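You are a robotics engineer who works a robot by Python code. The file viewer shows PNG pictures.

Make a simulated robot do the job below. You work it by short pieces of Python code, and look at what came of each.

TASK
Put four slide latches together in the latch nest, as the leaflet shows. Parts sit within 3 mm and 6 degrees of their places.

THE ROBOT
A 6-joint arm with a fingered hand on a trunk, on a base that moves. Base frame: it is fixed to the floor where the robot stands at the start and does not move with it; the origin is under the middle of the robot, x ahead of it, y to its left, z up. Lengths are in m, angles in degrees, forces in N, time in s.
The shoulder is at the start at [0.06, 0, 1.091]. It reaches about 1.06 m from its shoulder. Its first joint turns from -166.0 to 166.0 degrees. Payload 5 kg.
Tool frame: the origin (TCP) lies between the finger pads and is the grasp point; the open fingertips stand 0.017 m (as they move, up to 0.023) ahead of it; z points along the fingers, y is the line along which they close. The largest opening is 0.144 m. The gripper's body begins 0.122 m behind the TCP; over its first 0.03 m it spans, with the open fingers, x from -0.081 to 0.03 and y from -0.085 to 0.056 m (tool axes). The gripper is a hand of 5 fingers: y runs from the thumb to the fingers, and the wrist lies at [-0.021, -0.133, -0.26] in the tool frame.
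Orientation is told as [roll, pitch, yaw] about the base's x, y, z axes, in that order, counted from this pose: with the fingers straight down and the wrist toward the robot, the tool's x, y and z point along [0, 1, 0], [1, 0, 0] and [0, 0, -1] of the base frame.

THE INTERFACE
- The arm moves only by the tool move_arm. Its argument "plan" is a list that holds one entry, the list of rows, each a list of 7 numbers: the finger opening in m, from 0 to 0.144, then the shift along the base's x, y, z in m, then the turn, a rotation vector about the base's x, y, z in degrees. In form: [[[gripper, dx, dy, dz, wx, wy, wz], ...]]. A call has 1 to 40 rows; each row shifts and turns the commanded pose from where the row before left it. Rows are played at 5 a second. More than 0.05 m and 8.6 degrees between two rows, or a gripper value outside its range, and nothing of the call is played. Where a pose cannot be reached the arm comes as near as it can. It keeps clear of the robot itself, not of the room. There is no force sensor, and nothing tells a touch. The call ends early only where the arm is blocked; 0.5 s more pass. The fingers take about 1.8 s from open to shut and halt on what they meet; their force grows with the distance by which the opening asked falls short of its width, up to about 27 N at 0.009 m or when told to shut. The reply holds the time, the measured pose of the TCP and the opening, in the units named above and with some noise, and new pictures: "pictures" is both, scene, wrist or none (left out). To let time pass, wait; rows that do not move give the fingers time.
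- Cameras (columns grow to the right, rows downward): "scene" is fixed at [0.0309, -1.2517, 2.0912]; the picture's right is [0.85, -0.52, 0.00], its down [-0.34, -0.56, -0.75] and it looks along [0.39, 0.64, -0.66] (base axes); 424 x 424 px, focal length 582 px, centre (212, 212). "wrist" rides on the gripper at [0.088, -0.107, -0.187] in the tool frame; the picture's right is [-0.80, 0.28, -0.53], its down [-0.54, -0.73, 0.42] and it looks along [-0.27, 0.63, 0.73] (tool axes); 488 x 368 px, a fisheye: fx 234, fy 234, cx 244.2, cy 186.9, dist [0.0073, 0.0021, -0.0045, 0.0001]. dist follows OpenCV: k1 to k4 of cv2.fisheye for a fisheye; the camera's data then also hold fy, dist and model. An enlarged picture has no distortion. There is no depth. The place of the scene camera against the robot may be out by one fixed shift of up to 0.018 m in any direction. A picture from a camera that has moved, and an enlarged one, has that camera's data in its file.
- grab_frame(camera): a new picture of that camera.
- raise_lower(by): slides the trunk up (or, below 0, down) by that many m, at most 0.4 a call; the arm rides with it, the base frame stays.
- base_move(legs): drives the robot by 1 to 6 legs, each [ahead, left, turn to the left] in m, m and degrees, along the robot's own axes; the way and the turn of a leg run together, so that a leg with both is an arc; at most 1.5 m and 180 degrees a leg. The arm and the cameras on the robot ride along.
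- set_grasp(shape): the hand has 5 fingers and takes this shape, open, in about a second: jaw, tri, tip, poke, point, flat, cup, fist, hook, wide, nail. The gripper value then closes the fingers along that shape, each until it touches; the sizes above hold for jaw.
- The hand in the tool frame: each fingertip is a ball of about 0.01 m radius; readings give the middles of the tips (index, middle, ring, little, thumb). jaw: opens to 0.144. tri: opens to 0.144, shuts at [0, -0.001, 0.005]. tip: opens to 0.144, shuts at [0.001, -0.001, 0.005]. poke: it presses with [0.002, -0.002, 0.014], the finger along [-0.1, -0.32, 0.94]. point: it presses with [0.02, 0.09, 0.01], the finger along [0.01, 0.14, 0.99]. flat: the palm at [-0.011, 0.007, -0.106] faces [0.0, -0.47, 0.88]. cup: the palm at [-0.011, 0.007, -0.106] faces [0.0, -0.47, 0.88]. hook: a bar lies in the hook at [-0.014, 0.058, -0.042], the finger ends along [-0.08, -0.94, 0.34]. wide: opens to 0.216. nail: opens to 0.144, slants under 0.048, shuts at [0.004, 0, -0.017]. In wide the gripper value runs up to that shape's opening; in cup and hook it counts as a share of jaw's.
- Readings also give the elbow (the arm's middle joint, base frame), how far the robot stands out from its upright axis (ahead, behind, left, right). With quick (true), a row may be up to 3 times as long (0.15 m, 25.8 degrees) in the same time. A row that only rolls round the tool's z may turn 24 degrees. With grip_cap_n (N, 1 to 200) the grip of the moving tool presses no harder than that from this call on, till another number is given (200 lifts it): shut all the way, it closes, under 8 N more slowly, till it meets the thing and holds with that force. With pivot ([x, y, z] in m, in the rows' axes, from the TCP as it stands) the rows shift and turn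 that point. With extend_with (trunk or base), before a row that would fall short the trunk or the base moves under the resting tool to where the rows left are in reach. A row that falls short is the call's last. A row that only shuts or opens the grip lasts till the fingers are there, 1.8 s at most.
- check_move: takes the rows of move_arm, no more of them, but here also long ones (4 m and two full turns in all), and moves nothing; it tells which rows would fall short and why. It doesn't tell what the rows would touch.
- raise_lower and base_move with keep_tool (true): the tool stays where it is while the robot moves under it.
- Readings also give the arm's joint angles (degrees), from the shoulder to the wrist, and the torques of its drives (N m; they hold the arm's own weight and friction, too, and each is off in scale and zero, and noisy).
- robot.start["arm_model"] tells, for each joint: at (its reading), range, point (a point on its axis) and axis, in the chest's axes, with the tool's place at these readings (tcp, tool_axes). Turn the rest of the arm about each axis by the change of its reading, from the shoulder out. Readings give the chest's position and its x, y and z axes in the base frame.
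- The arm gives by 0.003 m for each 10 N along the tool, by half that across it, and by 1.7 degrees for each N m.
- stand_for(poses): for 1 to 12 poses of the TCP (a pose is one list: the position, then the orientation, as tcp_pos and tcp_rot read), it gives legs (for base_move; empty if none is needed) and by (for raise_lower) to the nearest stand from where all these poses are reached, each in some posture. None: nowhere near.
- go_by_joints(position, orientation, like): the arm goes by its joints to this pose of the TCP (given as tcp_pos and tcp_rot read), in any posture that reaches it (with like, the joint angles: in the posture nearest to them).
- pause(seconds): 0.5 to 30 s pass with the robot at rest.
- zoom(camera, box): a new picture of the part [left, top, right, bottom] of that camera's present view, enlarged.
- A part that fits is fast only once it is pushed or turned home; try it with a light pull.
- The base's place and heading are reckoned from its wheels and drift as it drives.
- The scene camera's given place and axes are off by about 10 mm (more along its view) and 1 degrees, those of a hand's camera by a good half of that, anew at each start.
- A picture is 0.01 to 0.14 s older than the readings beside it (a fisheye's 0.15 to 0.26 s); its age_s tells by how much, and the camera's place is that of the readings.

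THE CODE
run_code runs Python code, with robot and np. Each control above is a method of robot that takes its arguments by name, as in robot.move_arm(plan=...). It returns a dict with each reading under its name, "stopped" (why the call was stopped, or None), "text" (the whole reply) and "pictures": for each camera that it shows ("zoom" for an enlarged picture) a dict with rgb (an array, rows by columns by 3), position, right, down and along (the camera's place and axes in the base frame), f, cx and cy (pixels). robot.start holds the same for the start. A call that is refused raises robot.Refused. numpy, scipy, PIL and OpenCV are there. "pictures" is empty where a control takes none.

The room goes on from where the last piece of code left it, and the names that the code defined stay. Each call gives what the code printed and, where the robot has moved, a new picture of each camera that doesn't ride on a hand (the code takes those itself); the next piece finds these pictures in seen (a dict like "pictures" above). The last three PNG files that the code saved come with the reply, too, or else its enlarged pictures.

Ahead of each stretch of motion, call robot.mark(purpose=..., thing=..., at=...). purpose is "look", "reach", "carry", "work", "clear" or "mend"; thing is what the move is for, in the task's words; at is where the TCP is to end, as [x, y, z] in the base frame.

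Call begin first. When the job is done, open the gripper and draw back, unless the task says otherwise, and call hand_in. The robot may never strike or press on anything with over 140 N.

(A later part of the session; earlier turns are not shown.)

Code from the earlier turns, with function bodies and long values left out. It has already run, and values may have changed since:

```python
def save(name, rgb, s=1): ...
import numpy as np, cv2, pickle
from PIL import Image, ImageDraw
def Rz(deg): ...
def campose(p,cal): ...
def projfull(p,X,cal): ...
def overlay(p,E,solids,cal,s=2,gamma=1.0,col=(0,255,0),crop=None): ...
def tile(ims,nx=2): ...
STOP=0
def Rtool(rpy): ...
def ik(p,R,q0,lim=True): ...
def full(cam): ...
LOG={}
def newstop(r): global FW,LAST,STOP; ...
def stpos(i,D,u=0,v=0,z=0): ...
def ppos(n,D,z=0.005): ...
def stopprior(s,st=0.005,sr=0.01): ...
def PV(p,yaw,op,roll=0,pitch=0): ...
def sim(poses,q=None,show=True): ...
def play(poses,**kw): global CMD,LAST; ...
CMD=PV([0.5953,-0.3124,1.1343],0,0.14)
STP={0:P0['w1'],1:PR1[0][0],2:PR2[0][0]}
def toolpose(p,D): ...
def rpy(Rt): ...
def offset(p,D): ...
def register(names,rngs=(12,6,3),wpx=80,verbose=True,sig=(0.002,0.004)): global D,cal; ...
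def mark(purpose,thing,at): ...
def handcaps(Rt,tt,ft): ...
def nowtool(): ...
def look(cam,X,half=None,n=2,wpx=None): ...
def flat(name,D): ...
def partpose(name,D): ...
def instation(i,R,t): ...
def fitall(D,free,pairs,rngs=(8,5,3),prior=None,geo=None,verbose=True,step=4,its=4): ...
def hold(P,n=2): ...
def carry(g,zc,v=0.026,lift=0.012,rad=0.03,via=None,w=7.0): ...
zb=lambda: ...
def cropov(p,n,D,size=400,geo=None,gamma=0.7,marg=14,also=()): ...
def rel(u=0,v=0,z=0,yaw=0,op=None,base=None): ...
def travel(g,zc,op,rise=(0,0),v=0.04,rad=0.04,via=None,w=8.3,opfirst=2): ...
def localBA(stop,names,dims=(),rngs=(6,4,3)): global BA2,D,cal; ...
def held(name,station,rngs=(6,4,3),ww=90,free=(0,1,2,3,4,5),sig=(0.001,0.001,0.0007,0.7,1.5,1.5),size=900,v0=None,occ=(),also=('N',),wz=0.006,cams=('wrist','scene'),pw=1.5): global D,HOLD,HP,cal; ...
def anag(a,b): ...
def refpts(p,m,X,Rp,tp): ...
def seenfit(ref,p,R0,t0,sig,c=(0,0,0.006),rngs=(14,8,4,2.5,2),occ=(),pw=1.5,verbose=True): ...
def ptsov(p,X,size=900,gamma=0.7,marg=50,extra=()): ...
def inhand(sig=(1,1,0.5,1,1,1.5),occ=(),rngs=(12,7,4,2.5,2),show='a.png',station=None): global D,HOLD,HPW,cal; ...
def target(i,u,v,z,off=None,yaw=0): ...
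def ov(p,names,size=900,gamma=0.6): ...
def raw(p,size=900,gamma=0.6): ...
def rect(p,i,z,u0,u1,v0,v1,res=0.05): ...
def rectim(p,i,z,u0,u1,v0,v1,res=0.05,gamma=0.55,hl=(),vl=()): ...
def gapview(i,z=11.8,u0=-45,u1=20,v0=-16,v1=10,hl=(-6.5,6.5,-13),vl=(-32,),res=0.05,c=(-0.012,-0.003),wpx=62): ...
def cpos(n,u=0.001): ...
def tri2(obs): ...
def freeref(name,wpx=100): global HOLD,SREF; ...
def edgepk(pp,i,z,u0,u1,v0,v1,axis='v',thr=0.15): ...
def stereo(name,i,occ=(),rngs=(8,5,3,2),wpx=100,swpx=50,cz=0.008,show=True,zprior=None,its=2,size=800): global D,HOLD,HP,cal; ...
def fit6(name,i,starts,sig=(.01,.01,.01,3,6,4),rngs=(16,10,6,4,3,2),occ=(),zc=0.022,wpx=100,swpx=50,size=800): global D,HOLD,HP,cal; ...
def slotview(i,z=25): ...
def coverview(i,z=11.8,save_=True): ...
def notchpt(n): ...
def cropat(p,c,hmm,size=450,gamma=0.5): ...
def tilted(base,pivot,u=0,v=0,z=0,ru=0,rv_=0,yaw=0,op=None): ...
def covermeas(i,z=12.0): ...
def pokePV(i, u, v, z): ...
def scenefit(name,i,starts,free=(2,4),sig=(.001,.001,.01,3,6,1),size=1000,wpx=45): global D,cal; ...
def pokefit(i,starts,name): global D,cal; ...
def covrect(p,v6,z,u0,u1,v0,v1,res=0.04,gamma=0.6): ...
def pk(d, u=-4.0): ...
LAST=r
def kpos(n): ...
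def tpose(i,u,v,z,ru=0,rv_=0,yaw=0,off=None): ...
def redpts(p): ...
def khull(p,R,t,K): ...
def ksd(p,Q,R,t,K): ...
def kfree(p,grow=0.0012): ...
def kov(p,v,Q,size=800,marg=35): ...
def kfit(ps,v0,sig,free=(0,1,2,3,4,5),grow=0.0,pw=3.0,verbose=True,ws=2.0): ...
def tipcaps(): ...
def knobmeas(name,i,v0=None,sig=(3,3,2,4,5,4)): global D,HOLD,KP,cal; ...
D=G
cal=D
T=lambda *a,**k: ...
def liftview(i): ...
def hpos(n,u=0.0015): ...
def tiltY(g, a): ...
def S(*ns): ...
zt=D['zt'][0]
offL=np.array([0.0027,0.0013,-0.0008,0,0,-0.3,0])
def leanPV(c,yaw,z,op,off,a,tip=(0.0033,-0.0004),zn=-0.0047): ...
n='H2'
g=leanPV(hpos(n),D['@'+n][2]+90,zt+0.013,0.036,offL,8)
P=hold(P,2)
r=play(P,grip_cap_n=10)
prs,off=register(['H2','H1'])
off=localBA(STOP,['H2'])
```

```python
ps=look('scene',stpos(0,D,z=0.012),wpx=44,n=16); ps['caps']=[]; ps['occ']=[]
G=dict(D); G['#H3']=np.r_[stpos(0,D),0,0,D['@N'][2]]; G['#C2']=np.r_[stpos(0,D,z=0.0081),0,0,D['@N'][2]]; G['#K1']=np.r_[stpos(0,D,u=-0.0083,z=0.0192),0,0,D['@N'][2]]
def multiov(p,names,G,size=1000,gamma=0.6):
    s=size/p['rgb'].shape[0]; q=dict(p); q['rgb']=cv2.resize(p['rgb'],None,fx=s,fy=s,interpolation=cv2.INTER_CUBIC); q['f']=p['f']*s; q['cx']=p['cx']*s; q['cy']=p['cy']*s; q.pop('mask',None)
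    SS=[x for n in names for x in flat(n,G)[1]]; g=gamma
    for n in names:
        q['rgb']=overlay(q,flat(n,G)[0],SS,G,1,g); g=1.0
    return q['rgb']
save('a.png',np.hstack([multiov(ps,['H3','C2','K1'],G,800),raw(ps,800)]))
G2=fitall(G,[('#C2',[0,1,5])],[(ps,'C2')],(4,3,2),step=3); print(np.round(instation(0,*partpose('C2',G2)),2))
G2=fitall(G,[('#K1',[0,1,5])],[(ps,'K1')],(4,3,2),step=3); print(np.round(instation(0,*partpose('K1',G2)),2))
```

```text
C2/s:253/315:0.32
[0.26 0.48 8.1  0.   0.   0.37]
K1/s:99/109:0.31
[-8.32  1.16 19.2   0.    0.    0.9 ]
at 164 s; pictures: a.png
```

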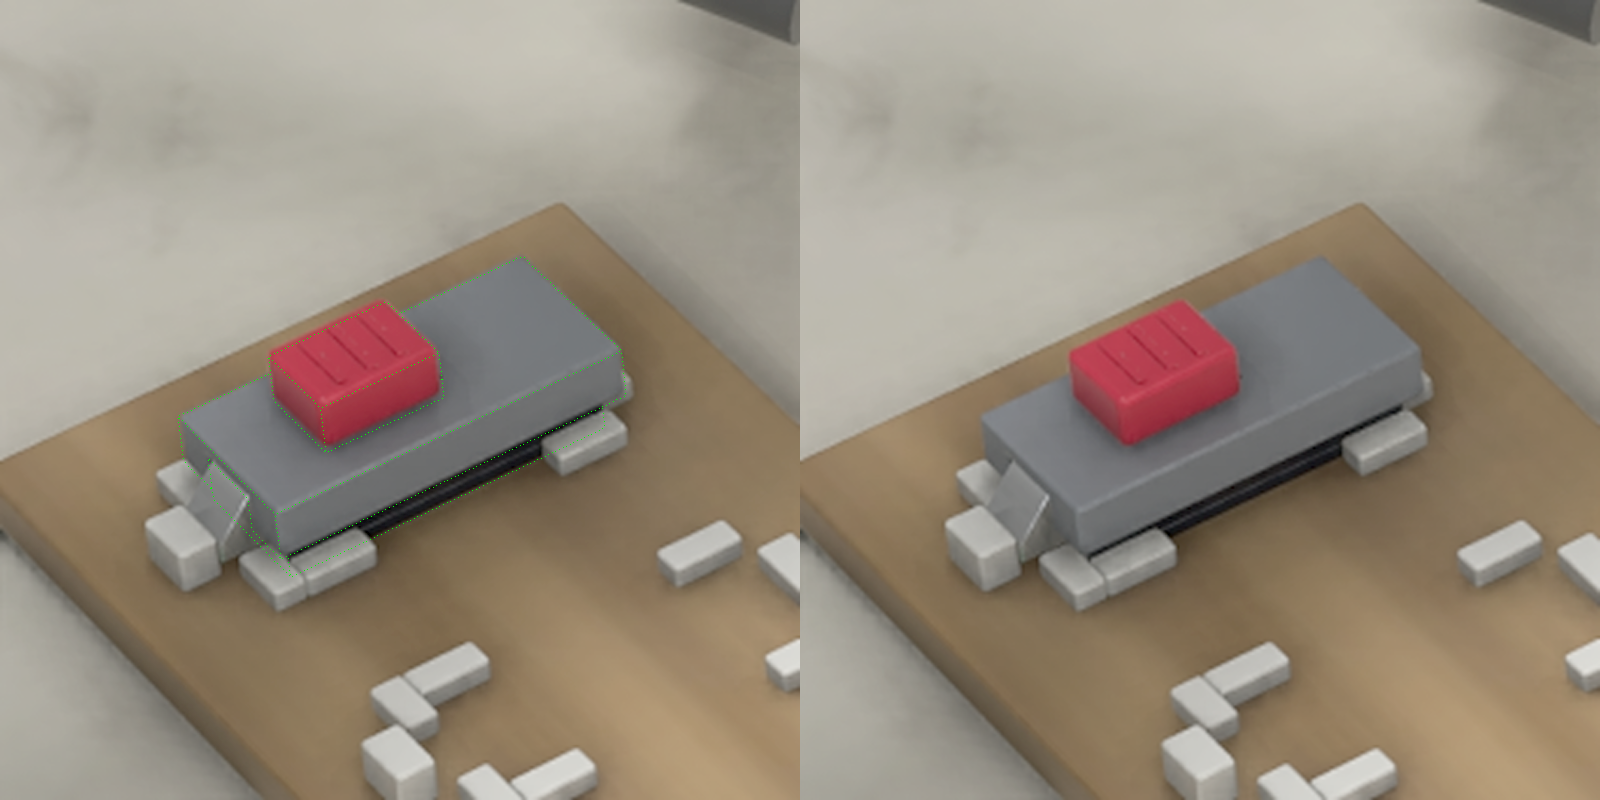

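```python
def descend(g,v=0.005,last=0.0015):
    """straight in: sideways correction first, slowing at the end"""
    a=g.copy(); a[2]=CMD[2]+(g[2]-CMD[2])*0.25; b=g.copy(); b[2]+=last
    n=max(1,int(np.ceil((a[2]-b[2])/v))); return np.r_[[a],np.linspace(a,b,n+1)[1:],[g]]
def shut(P,n=1):
    c=P[-1].copy(); c[6]=0.0; return np.r_[P,[c]*n]
g=leanPV(hpos('H2'),D['@H2'][2]+90,zt-0.004,0.036,off,8); print(np.round((g-CMD)*[1000,1000,1000,1,1,1,1],1))
P=shut(hold(descend(g),1)); sim(P)
r=play(P,grip_cap_n=10); newstop(r)
prs,off=register(['H1'])
D['#H2']=np.r_[ppos('H2',D,0),0,0,D['@H2'][2]]
Rt,tt=nowtool(); Rp,tp=partpose('H2',D); HOLD=(Rt.T@Rp,Rt.T@(tp-tt))
held('H2',None,ww=100,also=())
print('in tool',np.round(HOLD[1]*1000,1))
```

```text
[  1.6   1.2 -16.5   0.    0.   -0.    0. ]
rows 7 ikerr 0.0 max step [0. 1. 0. 2. 0. 2.] end q [ -20.   15.  132.   97.   16. -110.] min [ -20.   12.  132.   88.   15. -110.] max [ -20.   15.  133.   97.   16. -100.]
t 166.5 tcp-cmd mm [ 1.1  1.6 -1.1] rot [ 0.1  0.2 -0.2] open 0.0233 tips [0.0038, 0.0205, -0.0175] [0.0028, -0.023, -0.0192]
stop 73 tcp [0.7021, 0.1638, 0.845] [8.1, 0.2, 31.5] open 0.0233 cam in tool [  86.8848 -108.0797 -187.5529]
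H1/w:496/496:0.28
stopcorr [-0.5 -1.7 -1.9 10.9 -4.   1.9] true-cmd [ 1.83  1.45 -1.81  0.43 -0.61 -0.19]
H2/w:403/414:0.20 H2/s:70/81:1.23
change [-0.17 -0.11  0.46  0.08 -1.32  0.37]
in tool [ 4.3 -1.8 -4.8]
at 167 s; pictures: scene, b.png
```

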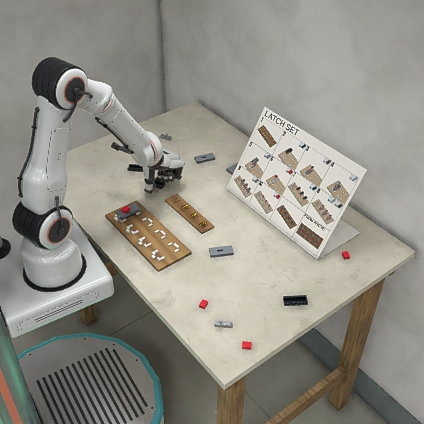

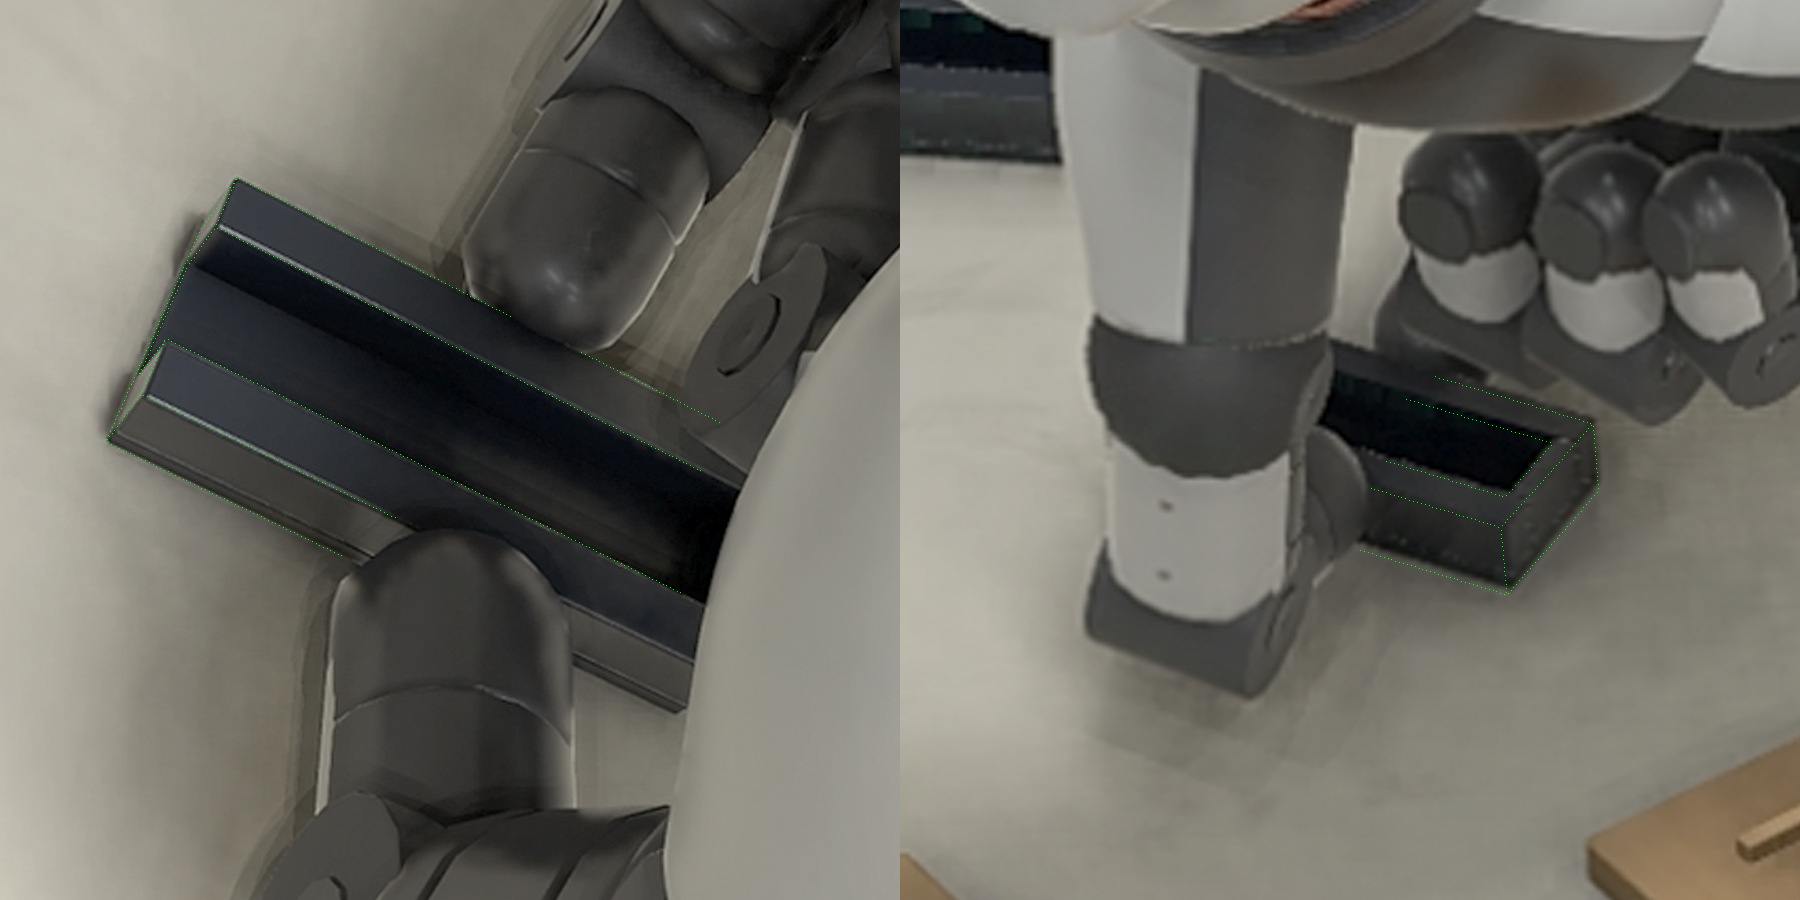

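```python
D['#H2'][4]=-0.6; D['#H2'][2]=zt+0.0003
Rt,tt=nowtool(); Rp,tp=partpose('H2',D); HOLD=(Rt.T@Rp,Rt.T@(tp-tt))
g=tpose(1,-0.5,0,9); print(np.round(g,4))
P=hold(carry(g,0.890,via=[PV([0.635,0.035,0.890],80,0,*(0.7*g[3:5]+0.3*CMD[3:5]))],rad=0.035),2); P[:,6]=0; sim(P); print(np.round(P[:,:6],3))
```

```text
[ 0.5594 -0.004   0.8648  9.0341 -0.5268 96.0823  0.    ]
rows 19 ikerr 0.0 max step [ 4.  2.  1. 11.  8. 10.] end q [   6.   12.  133.   21.   71. -148.] min [ -21.    8.  128.   19.   15. -148.] max [  6.  15. 133.  98.  74. -90.]
[[ 0.701  0.162  0.851  8.     0.    31.749]
 [ 0.701  0.162  0.862  8.     0.    31.749]
 [ 0.7    0.16   0.878  8.013 -0.006 32.592]
 [ 0.692  0.145  0.889  8.099 -0.051 38.361]
 [ 0.682  0.127  0.89   8.203 -0.104 45.297]
 [ 0.673  0.108  0.89   8.307 -0.157 52.234]
 [ 0.663  0.09   0.89   8.411 -0.21  59.171]
 [ 0.654  0.072  0.89   8.515 -0.263 66.108]
 [ 0.644  0.053  0.89   8.621 -0.316 73.045]
 [ 0.628  0.036  0.89   8.733 -0.373 79.977]
 [ 0.608  0.021  0.89   8.834 -0.425 85.685]
 [ 0.589  0.012  0.89   8.911 -0.464 89.68 ]
 [ 0.574  0.004  0.889  8.974 -0.496 92.964]
 [ 0.563 -0.002  0.884  9.021 -0.52  95.414]
 [ 0.559 -0.004  0.875  9.034 -0.527 96.082]
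 [ 0.559 -0.004  0.868  9.034 -0.527 96.082]
 [ 0.559 -0.004  0.865  9.034 -0.527 96.082]
 [ 0.559 -0.004  0.865  9.034 -0.527 96.082]
 [ 0.559 -0.004  0.865  9.034 -0.527 96.082]]
at 167 s; pictures: none, as the robot has not moved
```

```python
mark('carry','housing',tpose(1,-0.5,0,0))
r=play(P); newstop(r)
prs,off=register([('N',2),('N',1)],wpx=110)
Rt,tt=nowtool(); e=instation(1,Rt@HOLD[0],tt+Rt@HOLD[1]); print('expected',np.round(e,2))
fit6('H2',1,[(e[0],e[1],e[2],e[4],e[5])],sig=(.004,.004,.003,1.5,4,3),rngs=(10,6,4,3,2),zc=0.014)
```

```text
t 170.7 tcp-cmd mm [ 1.   2.  -1.4] rot [-0.   0.2 -0.2] open 0.0205 tips [0.0038, 0.0185, -0.0165] [0.0028, -0.023, -0.0183]
stop 74 tcp [0.5604, -0.002, 0.8634] [9.0, -0.3, 95.9] open 0.0205 cam in tool [  86.9365 -107.0236 -187.6738]
N/w:637/664:0.40 N/w:426/510:0.71
stopcorr [-0.1  0.4  1.7 -8.1 -0.5 -1.7] true-cmd [ 1.71  1.24 -0.3   0.06  0.5  -0.39]
expected [-1.02 -0.26  9.32 -0.5   0.06 -0.04]
H2/w:376/404:0.21 H2/s:182/195:0.28
[-1.5   1.35  7.74  0.9   0.33  0.21]
at 171 s; pictures: scene, a.png
```

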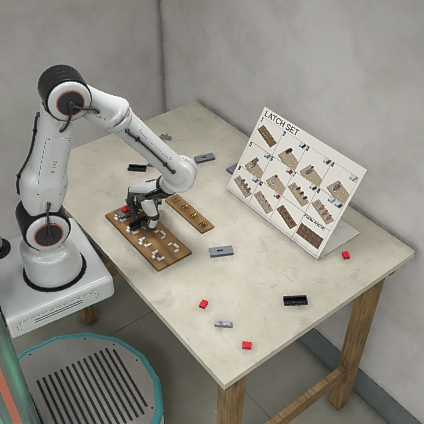

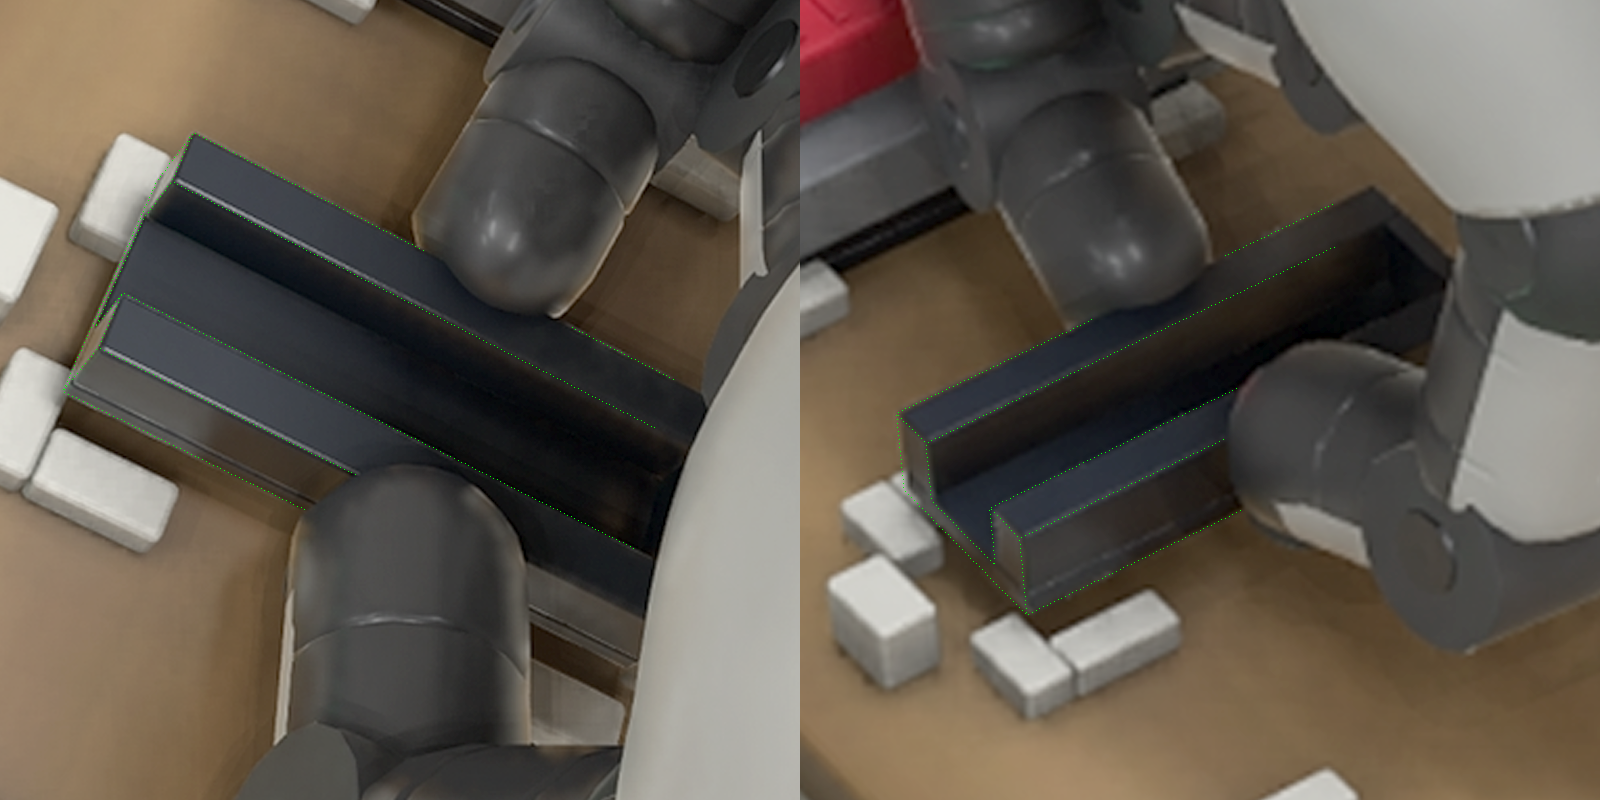

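```python
for k in ('H3','C2','K1'): D['#'+k]=G['#'+k].copy()
D['#C2']=np.r_[stpos(0,D,u=0.0002,v=0.0002,z=0.0081),0,0,D['@N'][2]+0.3]
INNEST=['H3','B3','C2','K1']
def grow(S,d=0.001):
    out=[]
    for s in S:
        c=s.mean(0); out.append(s+d*1.7*(s-c)/np.linalg.norm(s-c,axis=1)[:,None])
    return out
def regnest(pts,occ=(),wpx=80,sig=(0.002,0.003),rngs=(10,6,3,2),show=None,n=3):
    """pts: (station,u mm,v mm) centres of the zooms"""
    global D,cal
    SS=grow([s for o in list(INNEST)+list(occ) for s in flat(o,D)[1]])
    prs=[]
    for i,u,v in pts:
        p=look('wrist',stpos(i,D,u/1000,v/1000,0.003),wpx=wpx,n=n); p['occ']=SS; p['caps']=handcaps(*nowtool(),LAST['fingertips'])[0]+palmcaps(); prs.append((p,'N'))
    D['stop',STOP]=np.zeros(6); STP[STOP]=prs[0][0]
    D=fitall(D,[(('stop',STOP),[0,1,2])],prs,rngs[:1],prior=stopprior(STOP,*sig),verbose=False)
    D=fitall(D,[('stop',STOP)],prs,rngs[1:],prior=stopprior(STOP,*sig)); cal=D
    LOG[STOP]['prs']=prs; LOG[STOP]['cmd']=CMD.copy()
    o=offset(STP[STOP],D); print('stopcorr',np.round(D['stop',STOP]*1000,1),'true-cmd',np.round(o[:6]*[1000,1000,1000,1,1,1],2))
    if show: save(show,tile([overlay(p,flat('N',D)[0],flat('N',D)[1]+SS,D,600/p['rgb'].shape[0],0.8) for p,_ in prs],3))
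    return prs,o
def palmcaps(): return []
pf=full('wrist'); E,S_=flat('N',D); uv=projfull(pf,np.array([stpos(i,D,u/1000,v/1000,0.003) for i in range(4) for u,v in((-35,0),(30,0))]),D); print(np.round(uv))
save('b.png',pf['rgb'],2.5)
```

```text
[[232. 170.]
 [280. 196.]
 [210. 220.]
 [267. 247.]
 [182. 285.]
 [248. 312.]
 [151. 359.]
 [225. 383.]]
at 171 s; pictures: b.png
```

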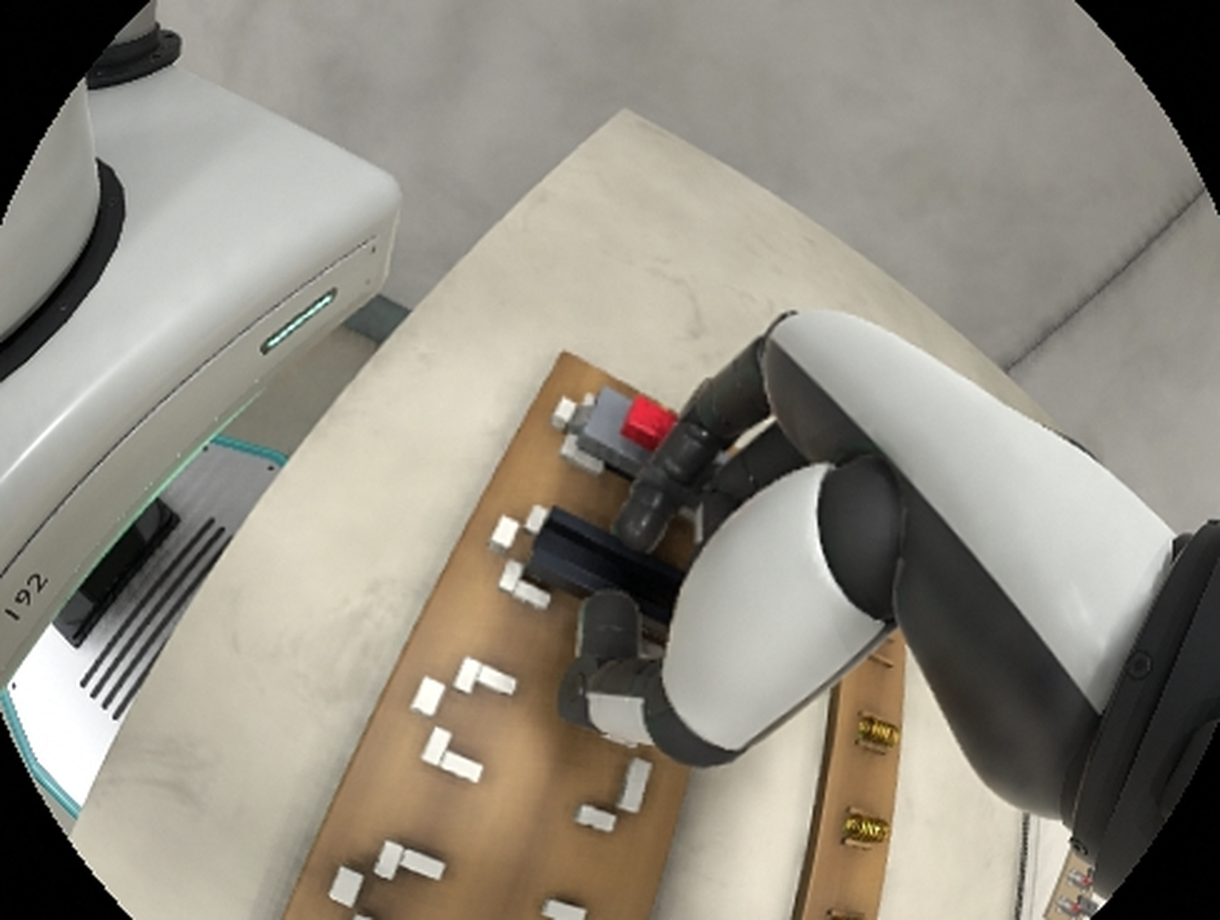

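```python
prs,off=regnest([(1,-35,0),(2,-35,0),(0,-38,-5),(2,28,-8)],occ=['H2'],wpx=62,show='b.png')
Rt,tt=nowtool(); e=instation(1,*partpose('H2',D))
fit6('H2',1,[(e[0],e[1],e[2],e[4],e[5])],sig=(.004,.004,.003,1.5,4,3),rngs=(6,4,3,2),zc=0.014)
print(np.round(HOLD[1]*1000,1))
```

```text
N/w:647/659:0.62 N/w:673/694:0.44 N/w:768/799:0.37 N/w:356/420:0.55
stopcorr [-1.9 -1.8  0.4  3.6 -9.2 -2.6] true-cmd [ 1.75  1.32  0.22 -0.5  -0.11 -0.43]
H2/w:376/402:0.19 H2/s:184/196:0.35
[-1.49  1.8   7.52  1.63  0.16  0.35]
[ 4.5  0.2 -2.3]
at 171 s; pictures: b.png, a.png
```

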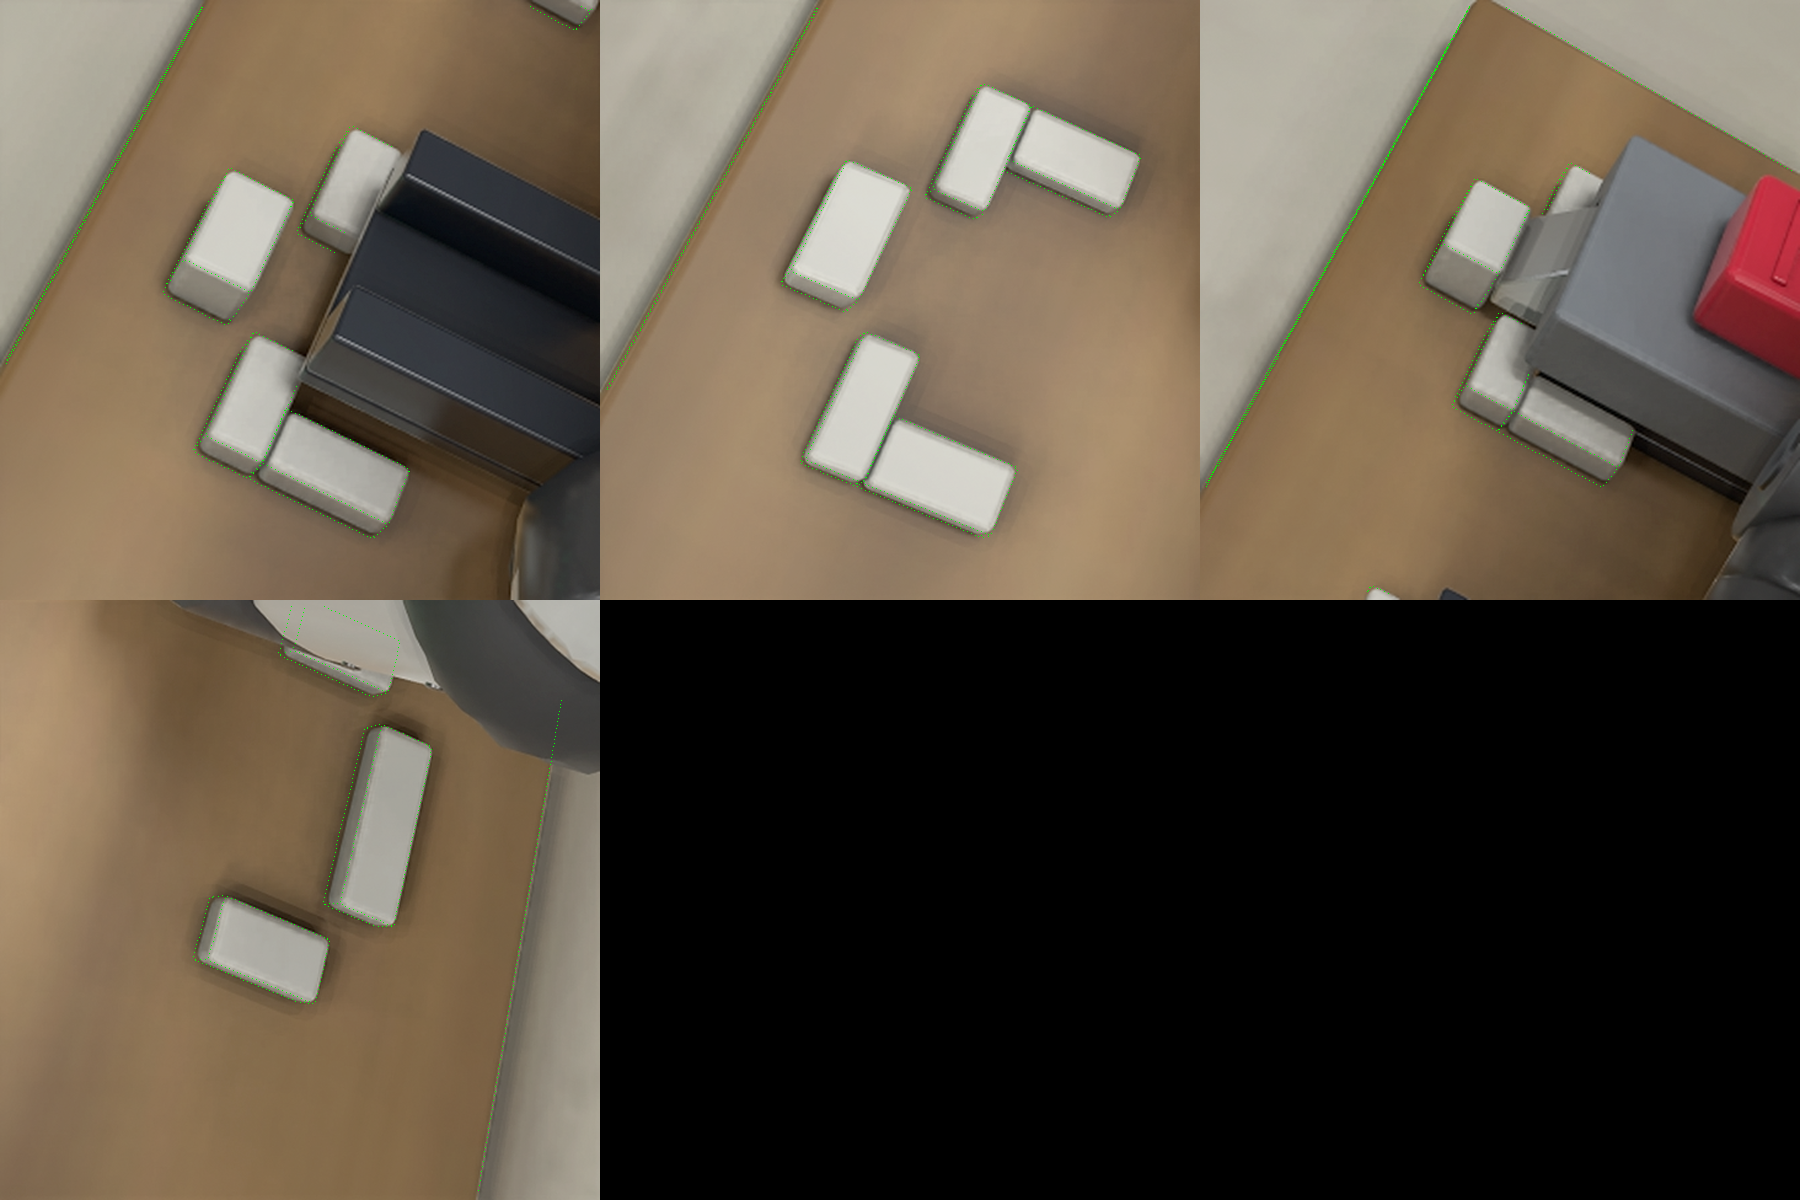

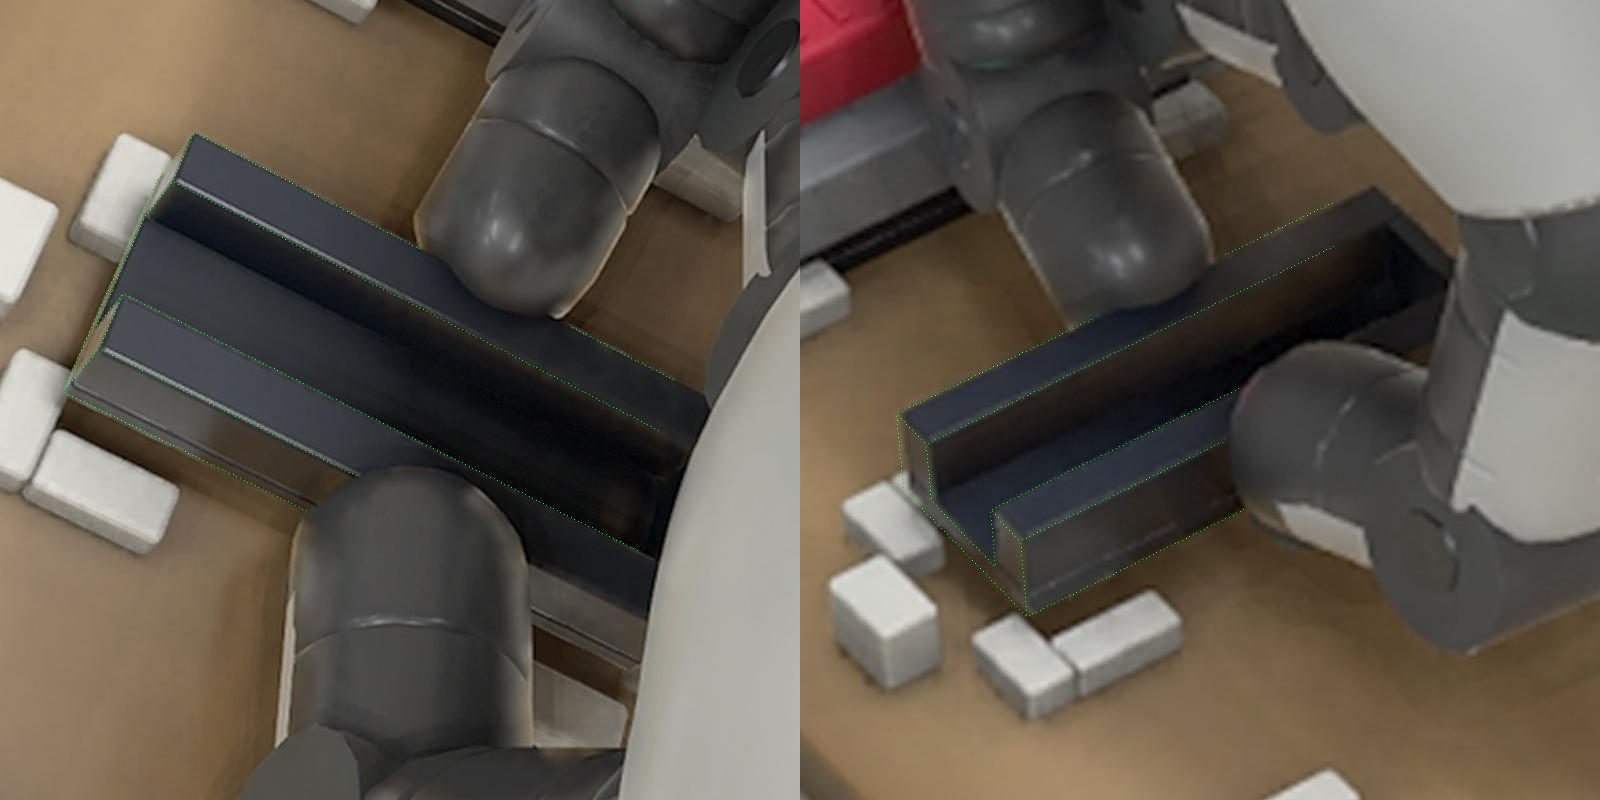

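```python
for k in (15,16,17,18,19,30,31,36,42,43,44,45,46,64,65,66,73,74):
    r_=LOG[k]['r']; print(k,r_['opening'],r_['fingertips'][0],r_['fingertips'][4],round((r_['fingertips'][0][1]+r_['fingertips'][4][1])/2*1000,2))
for p in HP:
    o=campose(p,D)[1]-stpos(1,D,z=0.012); o=Rz(D['@N'][2]).T@o; print(p['cam'],np.round(o[:2]/o[2],3))
stereo('H2',1,rngs=(5,3,2),show=False)
print(D['H'],D['N'],D['Nb'])
```

```text
15 0.0211 [0.0041, 0.0192, -0.016] [0.0026, -0.0228, -0.0179] -1.8
16 0.0203 [0.0041, 0.0192, -0.016] [0.0026, -0.0228, -0.0179] -1.8
17 0.0216 [0.0036, 0.0194, -0.0163] [0.0045, -0.0231, -0.018] -1.85
18 0.0215 [0.0036, 0.0194, -0.0163] [0.0033, -0.0238, -0.0194] -2.2
19 0.021 [0.0036, 0.0194, -0.0163] [0.0033, -0.0225, -0.0183] -1.55
30 0.0052 [0.0054, 0.0129, -0.0164] [0.0033, -0.0146, -0.017] -0.85
31 0.0 [0.0055, 0.0071, -0.0165] [0.0036, -0.0087, -0.0187] -0.8
36 0.0066 [0.0044, 0.0119, -0.0162] [0.0036, -0.0161, -0.0182] -2.1
42 0.0265 [0.0038, 0.0227, -0.0157] [0.0025, -0.0261, -0.0176] -1.7
43 0.0265 [0.0038, 0.0227, -0.0157] [0.0025, -0.0261, -0.0176] -1.7
44 0.0268 [0.0038, 0.0227, -0.0157] [0.0025, -0.0261, -0.0176] -1.7
45 0.0264 [0.0038, 0.0227, -0.0157] [0.0025, -0.0261, -0.0176] -1.7
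46 0.0278 [0.0035, 0.0213, -0.0167] [0.0022, -0.026, -0.0188] -2.35
64 0.0145 [0.005, 0.016, -0.0171] [0.0026, -0.0182, -0.0195] -1.1
65 0.0123 [0.0038, 0.015, -0.0157] [0.0031, -0.0188, -0.0177] -1.9
66 0.0123 [0.0038, 0.015, -0.0157] [0.0031, -0.0188, -0.0177] -1.9
73 0.0233 [0.0038, 0.0205, -0.0175] [0.0028, -0.023, -0.0192] -1.25
74 0.0205 [0.0038, 0.0185, -0.0165] [0.0028, -0.023, -0.0183] -2.25
wrist [-0.295 -0.566]
scene [-0.538 -0.97 ]
H2/w:376/403:0.17
H2/s:180/193:0.24
yaws [0.33 0.48] miss [ 0.35 -0.17] in tool [ 4.5  0.  -2.5]
in station [-1.51  1.65  7.77  1.63  0.16  0.33]
[0.0637 0.0255 0.0118 0.0132 0.003  0.0029] [0.07   0.1188 0.2988 0.0113 0.0048 0.0088] [ 0.0186  0.0327  0.0136  0.0199  0.0325  0.0399  0.0099 -0.0389 -0.0326  0.0076  0.0199 -0.0488 -0.0413  0.0059]
at 171 s; pictures: 2691_zoom.png, 2692_zoom.png, 2693_zoom.png
```

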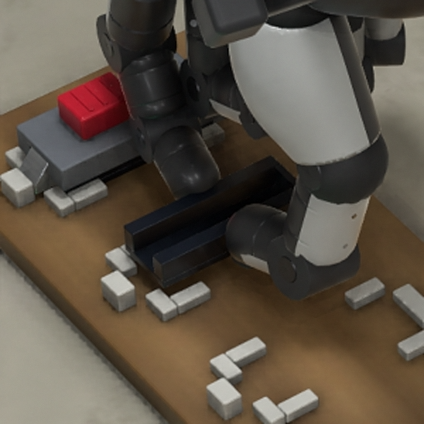

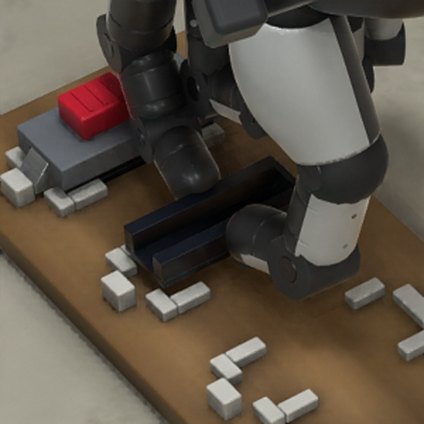

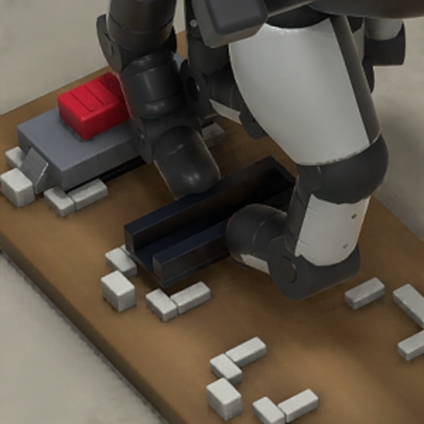

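```python
e=np.array([-1.5,1.4,7.95,1.0,0.2,0.3])
piv=partpose('H2',D)[1]-off[:3]
def fix(e,tgt,piv,roll=True):
    """commanded pose that takes the held part from e=(u,v,z,ru,rv,yaw) to tgt"""
    d=np.array(tgt,float)-e; return tilted(CMD,piv,d[0],d[1],d[2],d[3] if roll else 0,d[4] if roll else 0,d[5])
a=fix(e,[-0.2,0,6.3,0.3,0,0],piv); g=fix(e,[-0.3,0,-0.6,0.3,0,0],piv)
P=hold(np.r_[[a],np.linspace(a,g,5)],2); sim(P)
r=play(P); newstop(r)
prs,off=regnest([(1,-35,0),(2,-35,0),(0,-38,-5),(2,28,-8)],occ=['H2'],wpx=62)
fit6('H2',1,[(0,0,4.8,0,0),(0,0,0,0,0)],sig=(.004,.004,.004,2.5,4,3),rngs=(10,6,4,3,2),zc=0.008); print(np.round(HOLD[1]*1000,1))
```

```text
rows 8 ikerr 0.0 max step [0. 0. 0. 0. 1. 0.] end q [   6.   13.  133.   22.   69. -148.] min [   6.   12.  133.   21.   69. -148.] max [   6.   13.  133.   22.   71. -147.]
t 172.4 tcp-cmd mm [1.2 1.8 3. ] rot [ 0.1 -0.4  0.1] open 0.0211 tips [0.0038, 0.0185, -0.0165] [0.0032, -0.0236, -0.0193]
stop 75 tcp [0.5619, -0.0035, 0.8593] [8.9, -0.2, 95.9] open 0.0211 cam in tool [  87.1117 -108.0163 -187.357 ]
N/w:508/523:0.86 N/w:602/611:0.50 N/w:536/565:0.30 N/w:316/407:0.39
stopcorr [ 0.7 -0.  -0.   1.4 -3.  -0.5] true-cmd [ 2.66  1.22  3.1   0.03 -0.52 -0.  ]
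H2/w:392/408:0.16 H2/s:181/199:0.27
[-0.24 -0.63  3.61  0.04  4.17 -0.04]
H2/w:400/408:0.16 H2/s:180/197:0.27
[-0.27 -0.55  3.46  0.05  4.72  0.29]
[ 5.6 -0.5 -3.7]
at 172 s; pictures: scene, a.png
```

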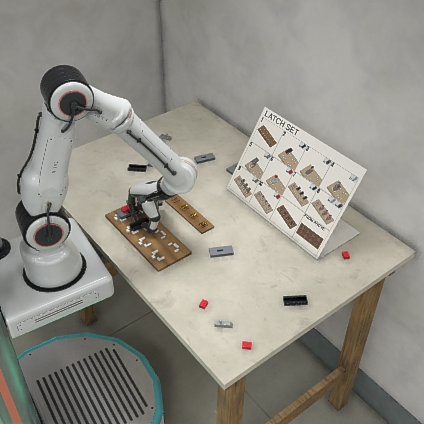

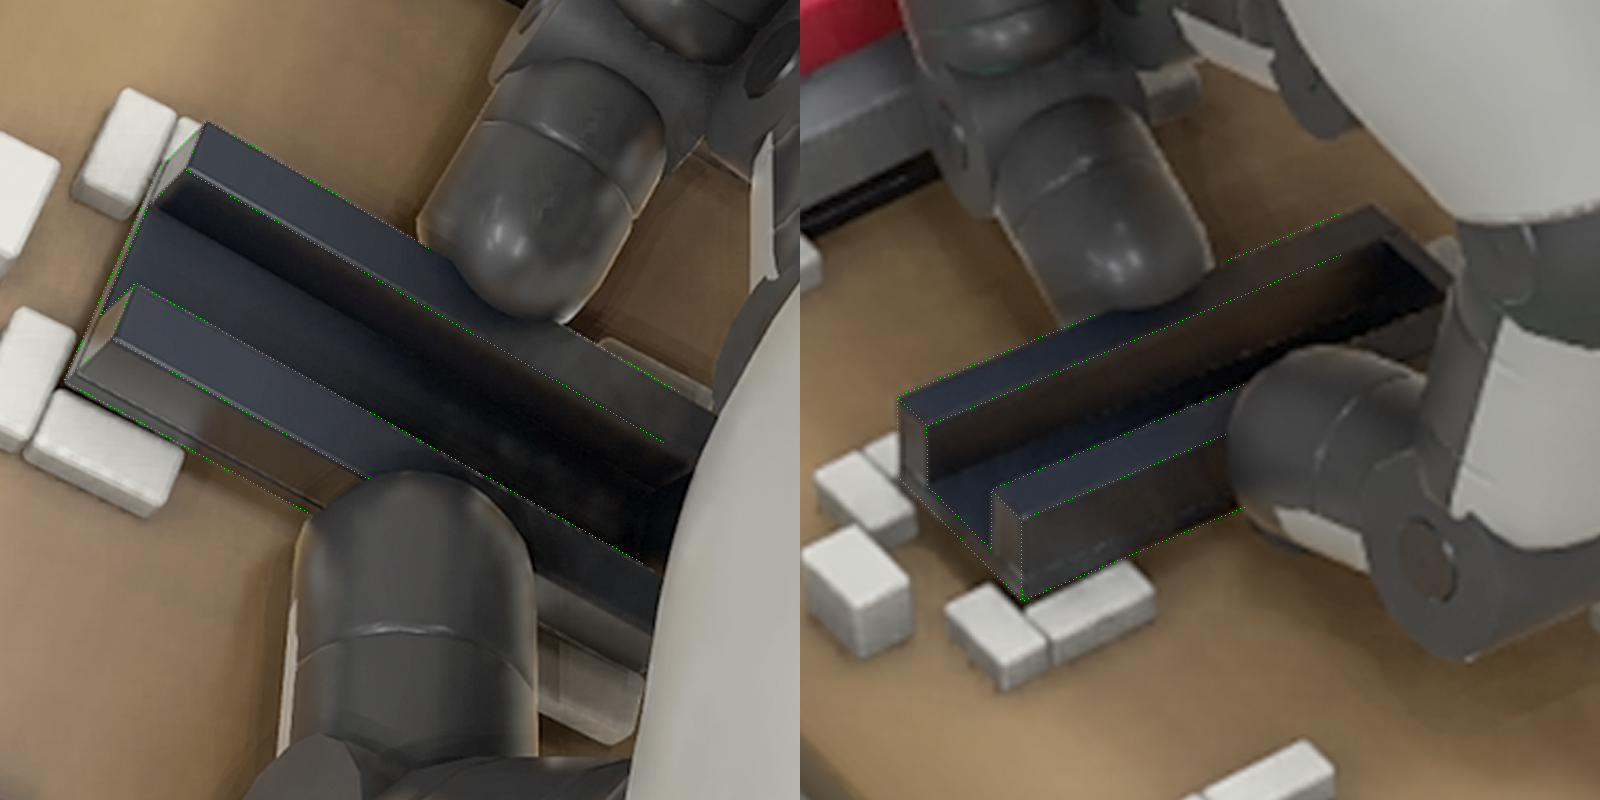

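```python
pw,ps=gapview(1,z=4.9,u0=-46,u1=-4,v0=-24,v1=24,hl=(-13.5,13.5),vl=(-32.5,-18.6),res=0.05,c=(-0.025,0),wpx=66)
im=np.array(Image.open('a.png')); h=im.shape[0]//2; save('a.png',np.hstack([im[:h],im[h:]]))
for pp in (pw,ps): print(edgepk(pp,1,4.9,-22,-19.5,-18,-10,thr=0.2),edgepk(pp,1,4.6,-16,-12,-18,-10,thr=0.2))
```

```text
[(-11.95, 0.57), (-12.35, 0.37), (-13.4, 0.38), (-13.8, 1.02)] [(-11.8, 0.14), (-12.1, 0.24), (-12.5, 0.16), (-13.4, 0.17), (-13.75, 0.06), (-14.55, 0.07), (-15.55, 0.25)]
[(-13.65, 0.71)] [(-10.15, 0.02), (-10.75, 0.06), (-12.0, 0.02), (-13.2, 0.09), (-14.75, 0.02), (-16.45, 0.05), (-17.7, 0.05)]
at 172 s; pictures: a.png
```

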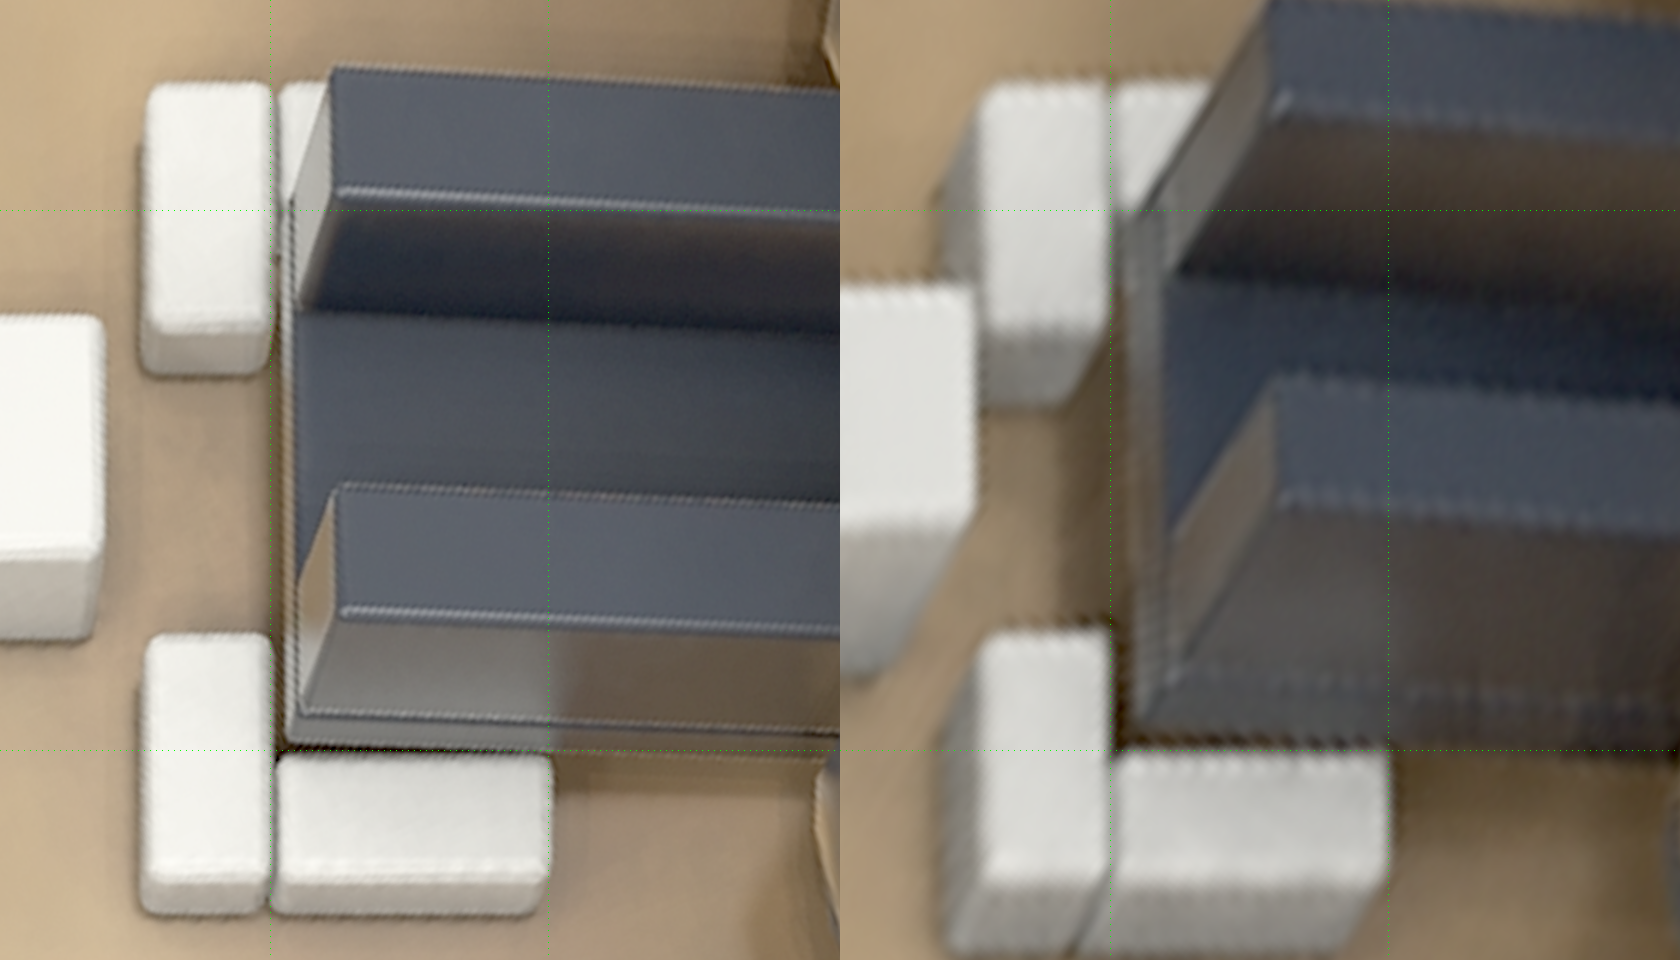

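```python
b=CMD.copy()
P=np.array([rel(0,0.5,1.8,-0.2,base=b),rel(0,0.9,2.2,-0.4,base=b),rel(0,0.9,1.2,-0.4,base=b),rel(0,0.8,0.3,-0.4,base=b)]); P=hold(P,2)
mark('carry','housing',P[-1])
r=play(P); newstop(r)
prs,off=regnest([(1,-35,0),(2,-35,0),(0,-38,-5),(2,28,-8)],occ=['H2'],wpx=62)
fit6('H2',1,[(0,0,3.5,4,0),(0,0,0,0,0)],sig=(.004,.004,.004,2.5,4,3),rngs=(10,6,4,3,2),zc=0.008); print(np.round(HOLD[1]*1000,1))
```

```text
t 173.7 tcp-cmd mm [1.4 1.5 2.8] rot [ 0.1 -0.4  0.1] open 0.0208 tips [0.0038, 0.0185, -0.0165] [0.0032, -0.0236, -0.0193]
stop 76 tcp [0.562, -0.003, 0.8594] [8.9, -0.2, 95.5] open 0.0208 cam in tool [  87.0336 -108.3453 -187.2691]
N/w:518/540:0.56 N/w:596/614:0.59 N/w:546/571:0.24 N/w:314/418:0.45
stopcorr [-0.5 -0.3 -0.8  3.  -4.8 -0. ] true-cmd [ 2.73  0.9   2.62 -0.23 -0.66 -0.05]
H2/w:399/409:0.15 H2/s:180/194:0.23
[-0.39 -0.59  3.56 -0.14  4.75  0.33]
H2/w:401/410:0.15 H2/s:182/197:0.22
[-0.38 -0.57  3.55 -0.11  4.69  0.3 ]
[ 5.7 -1.  -4. ]
at 174 s; pictures: scene, a.png
```

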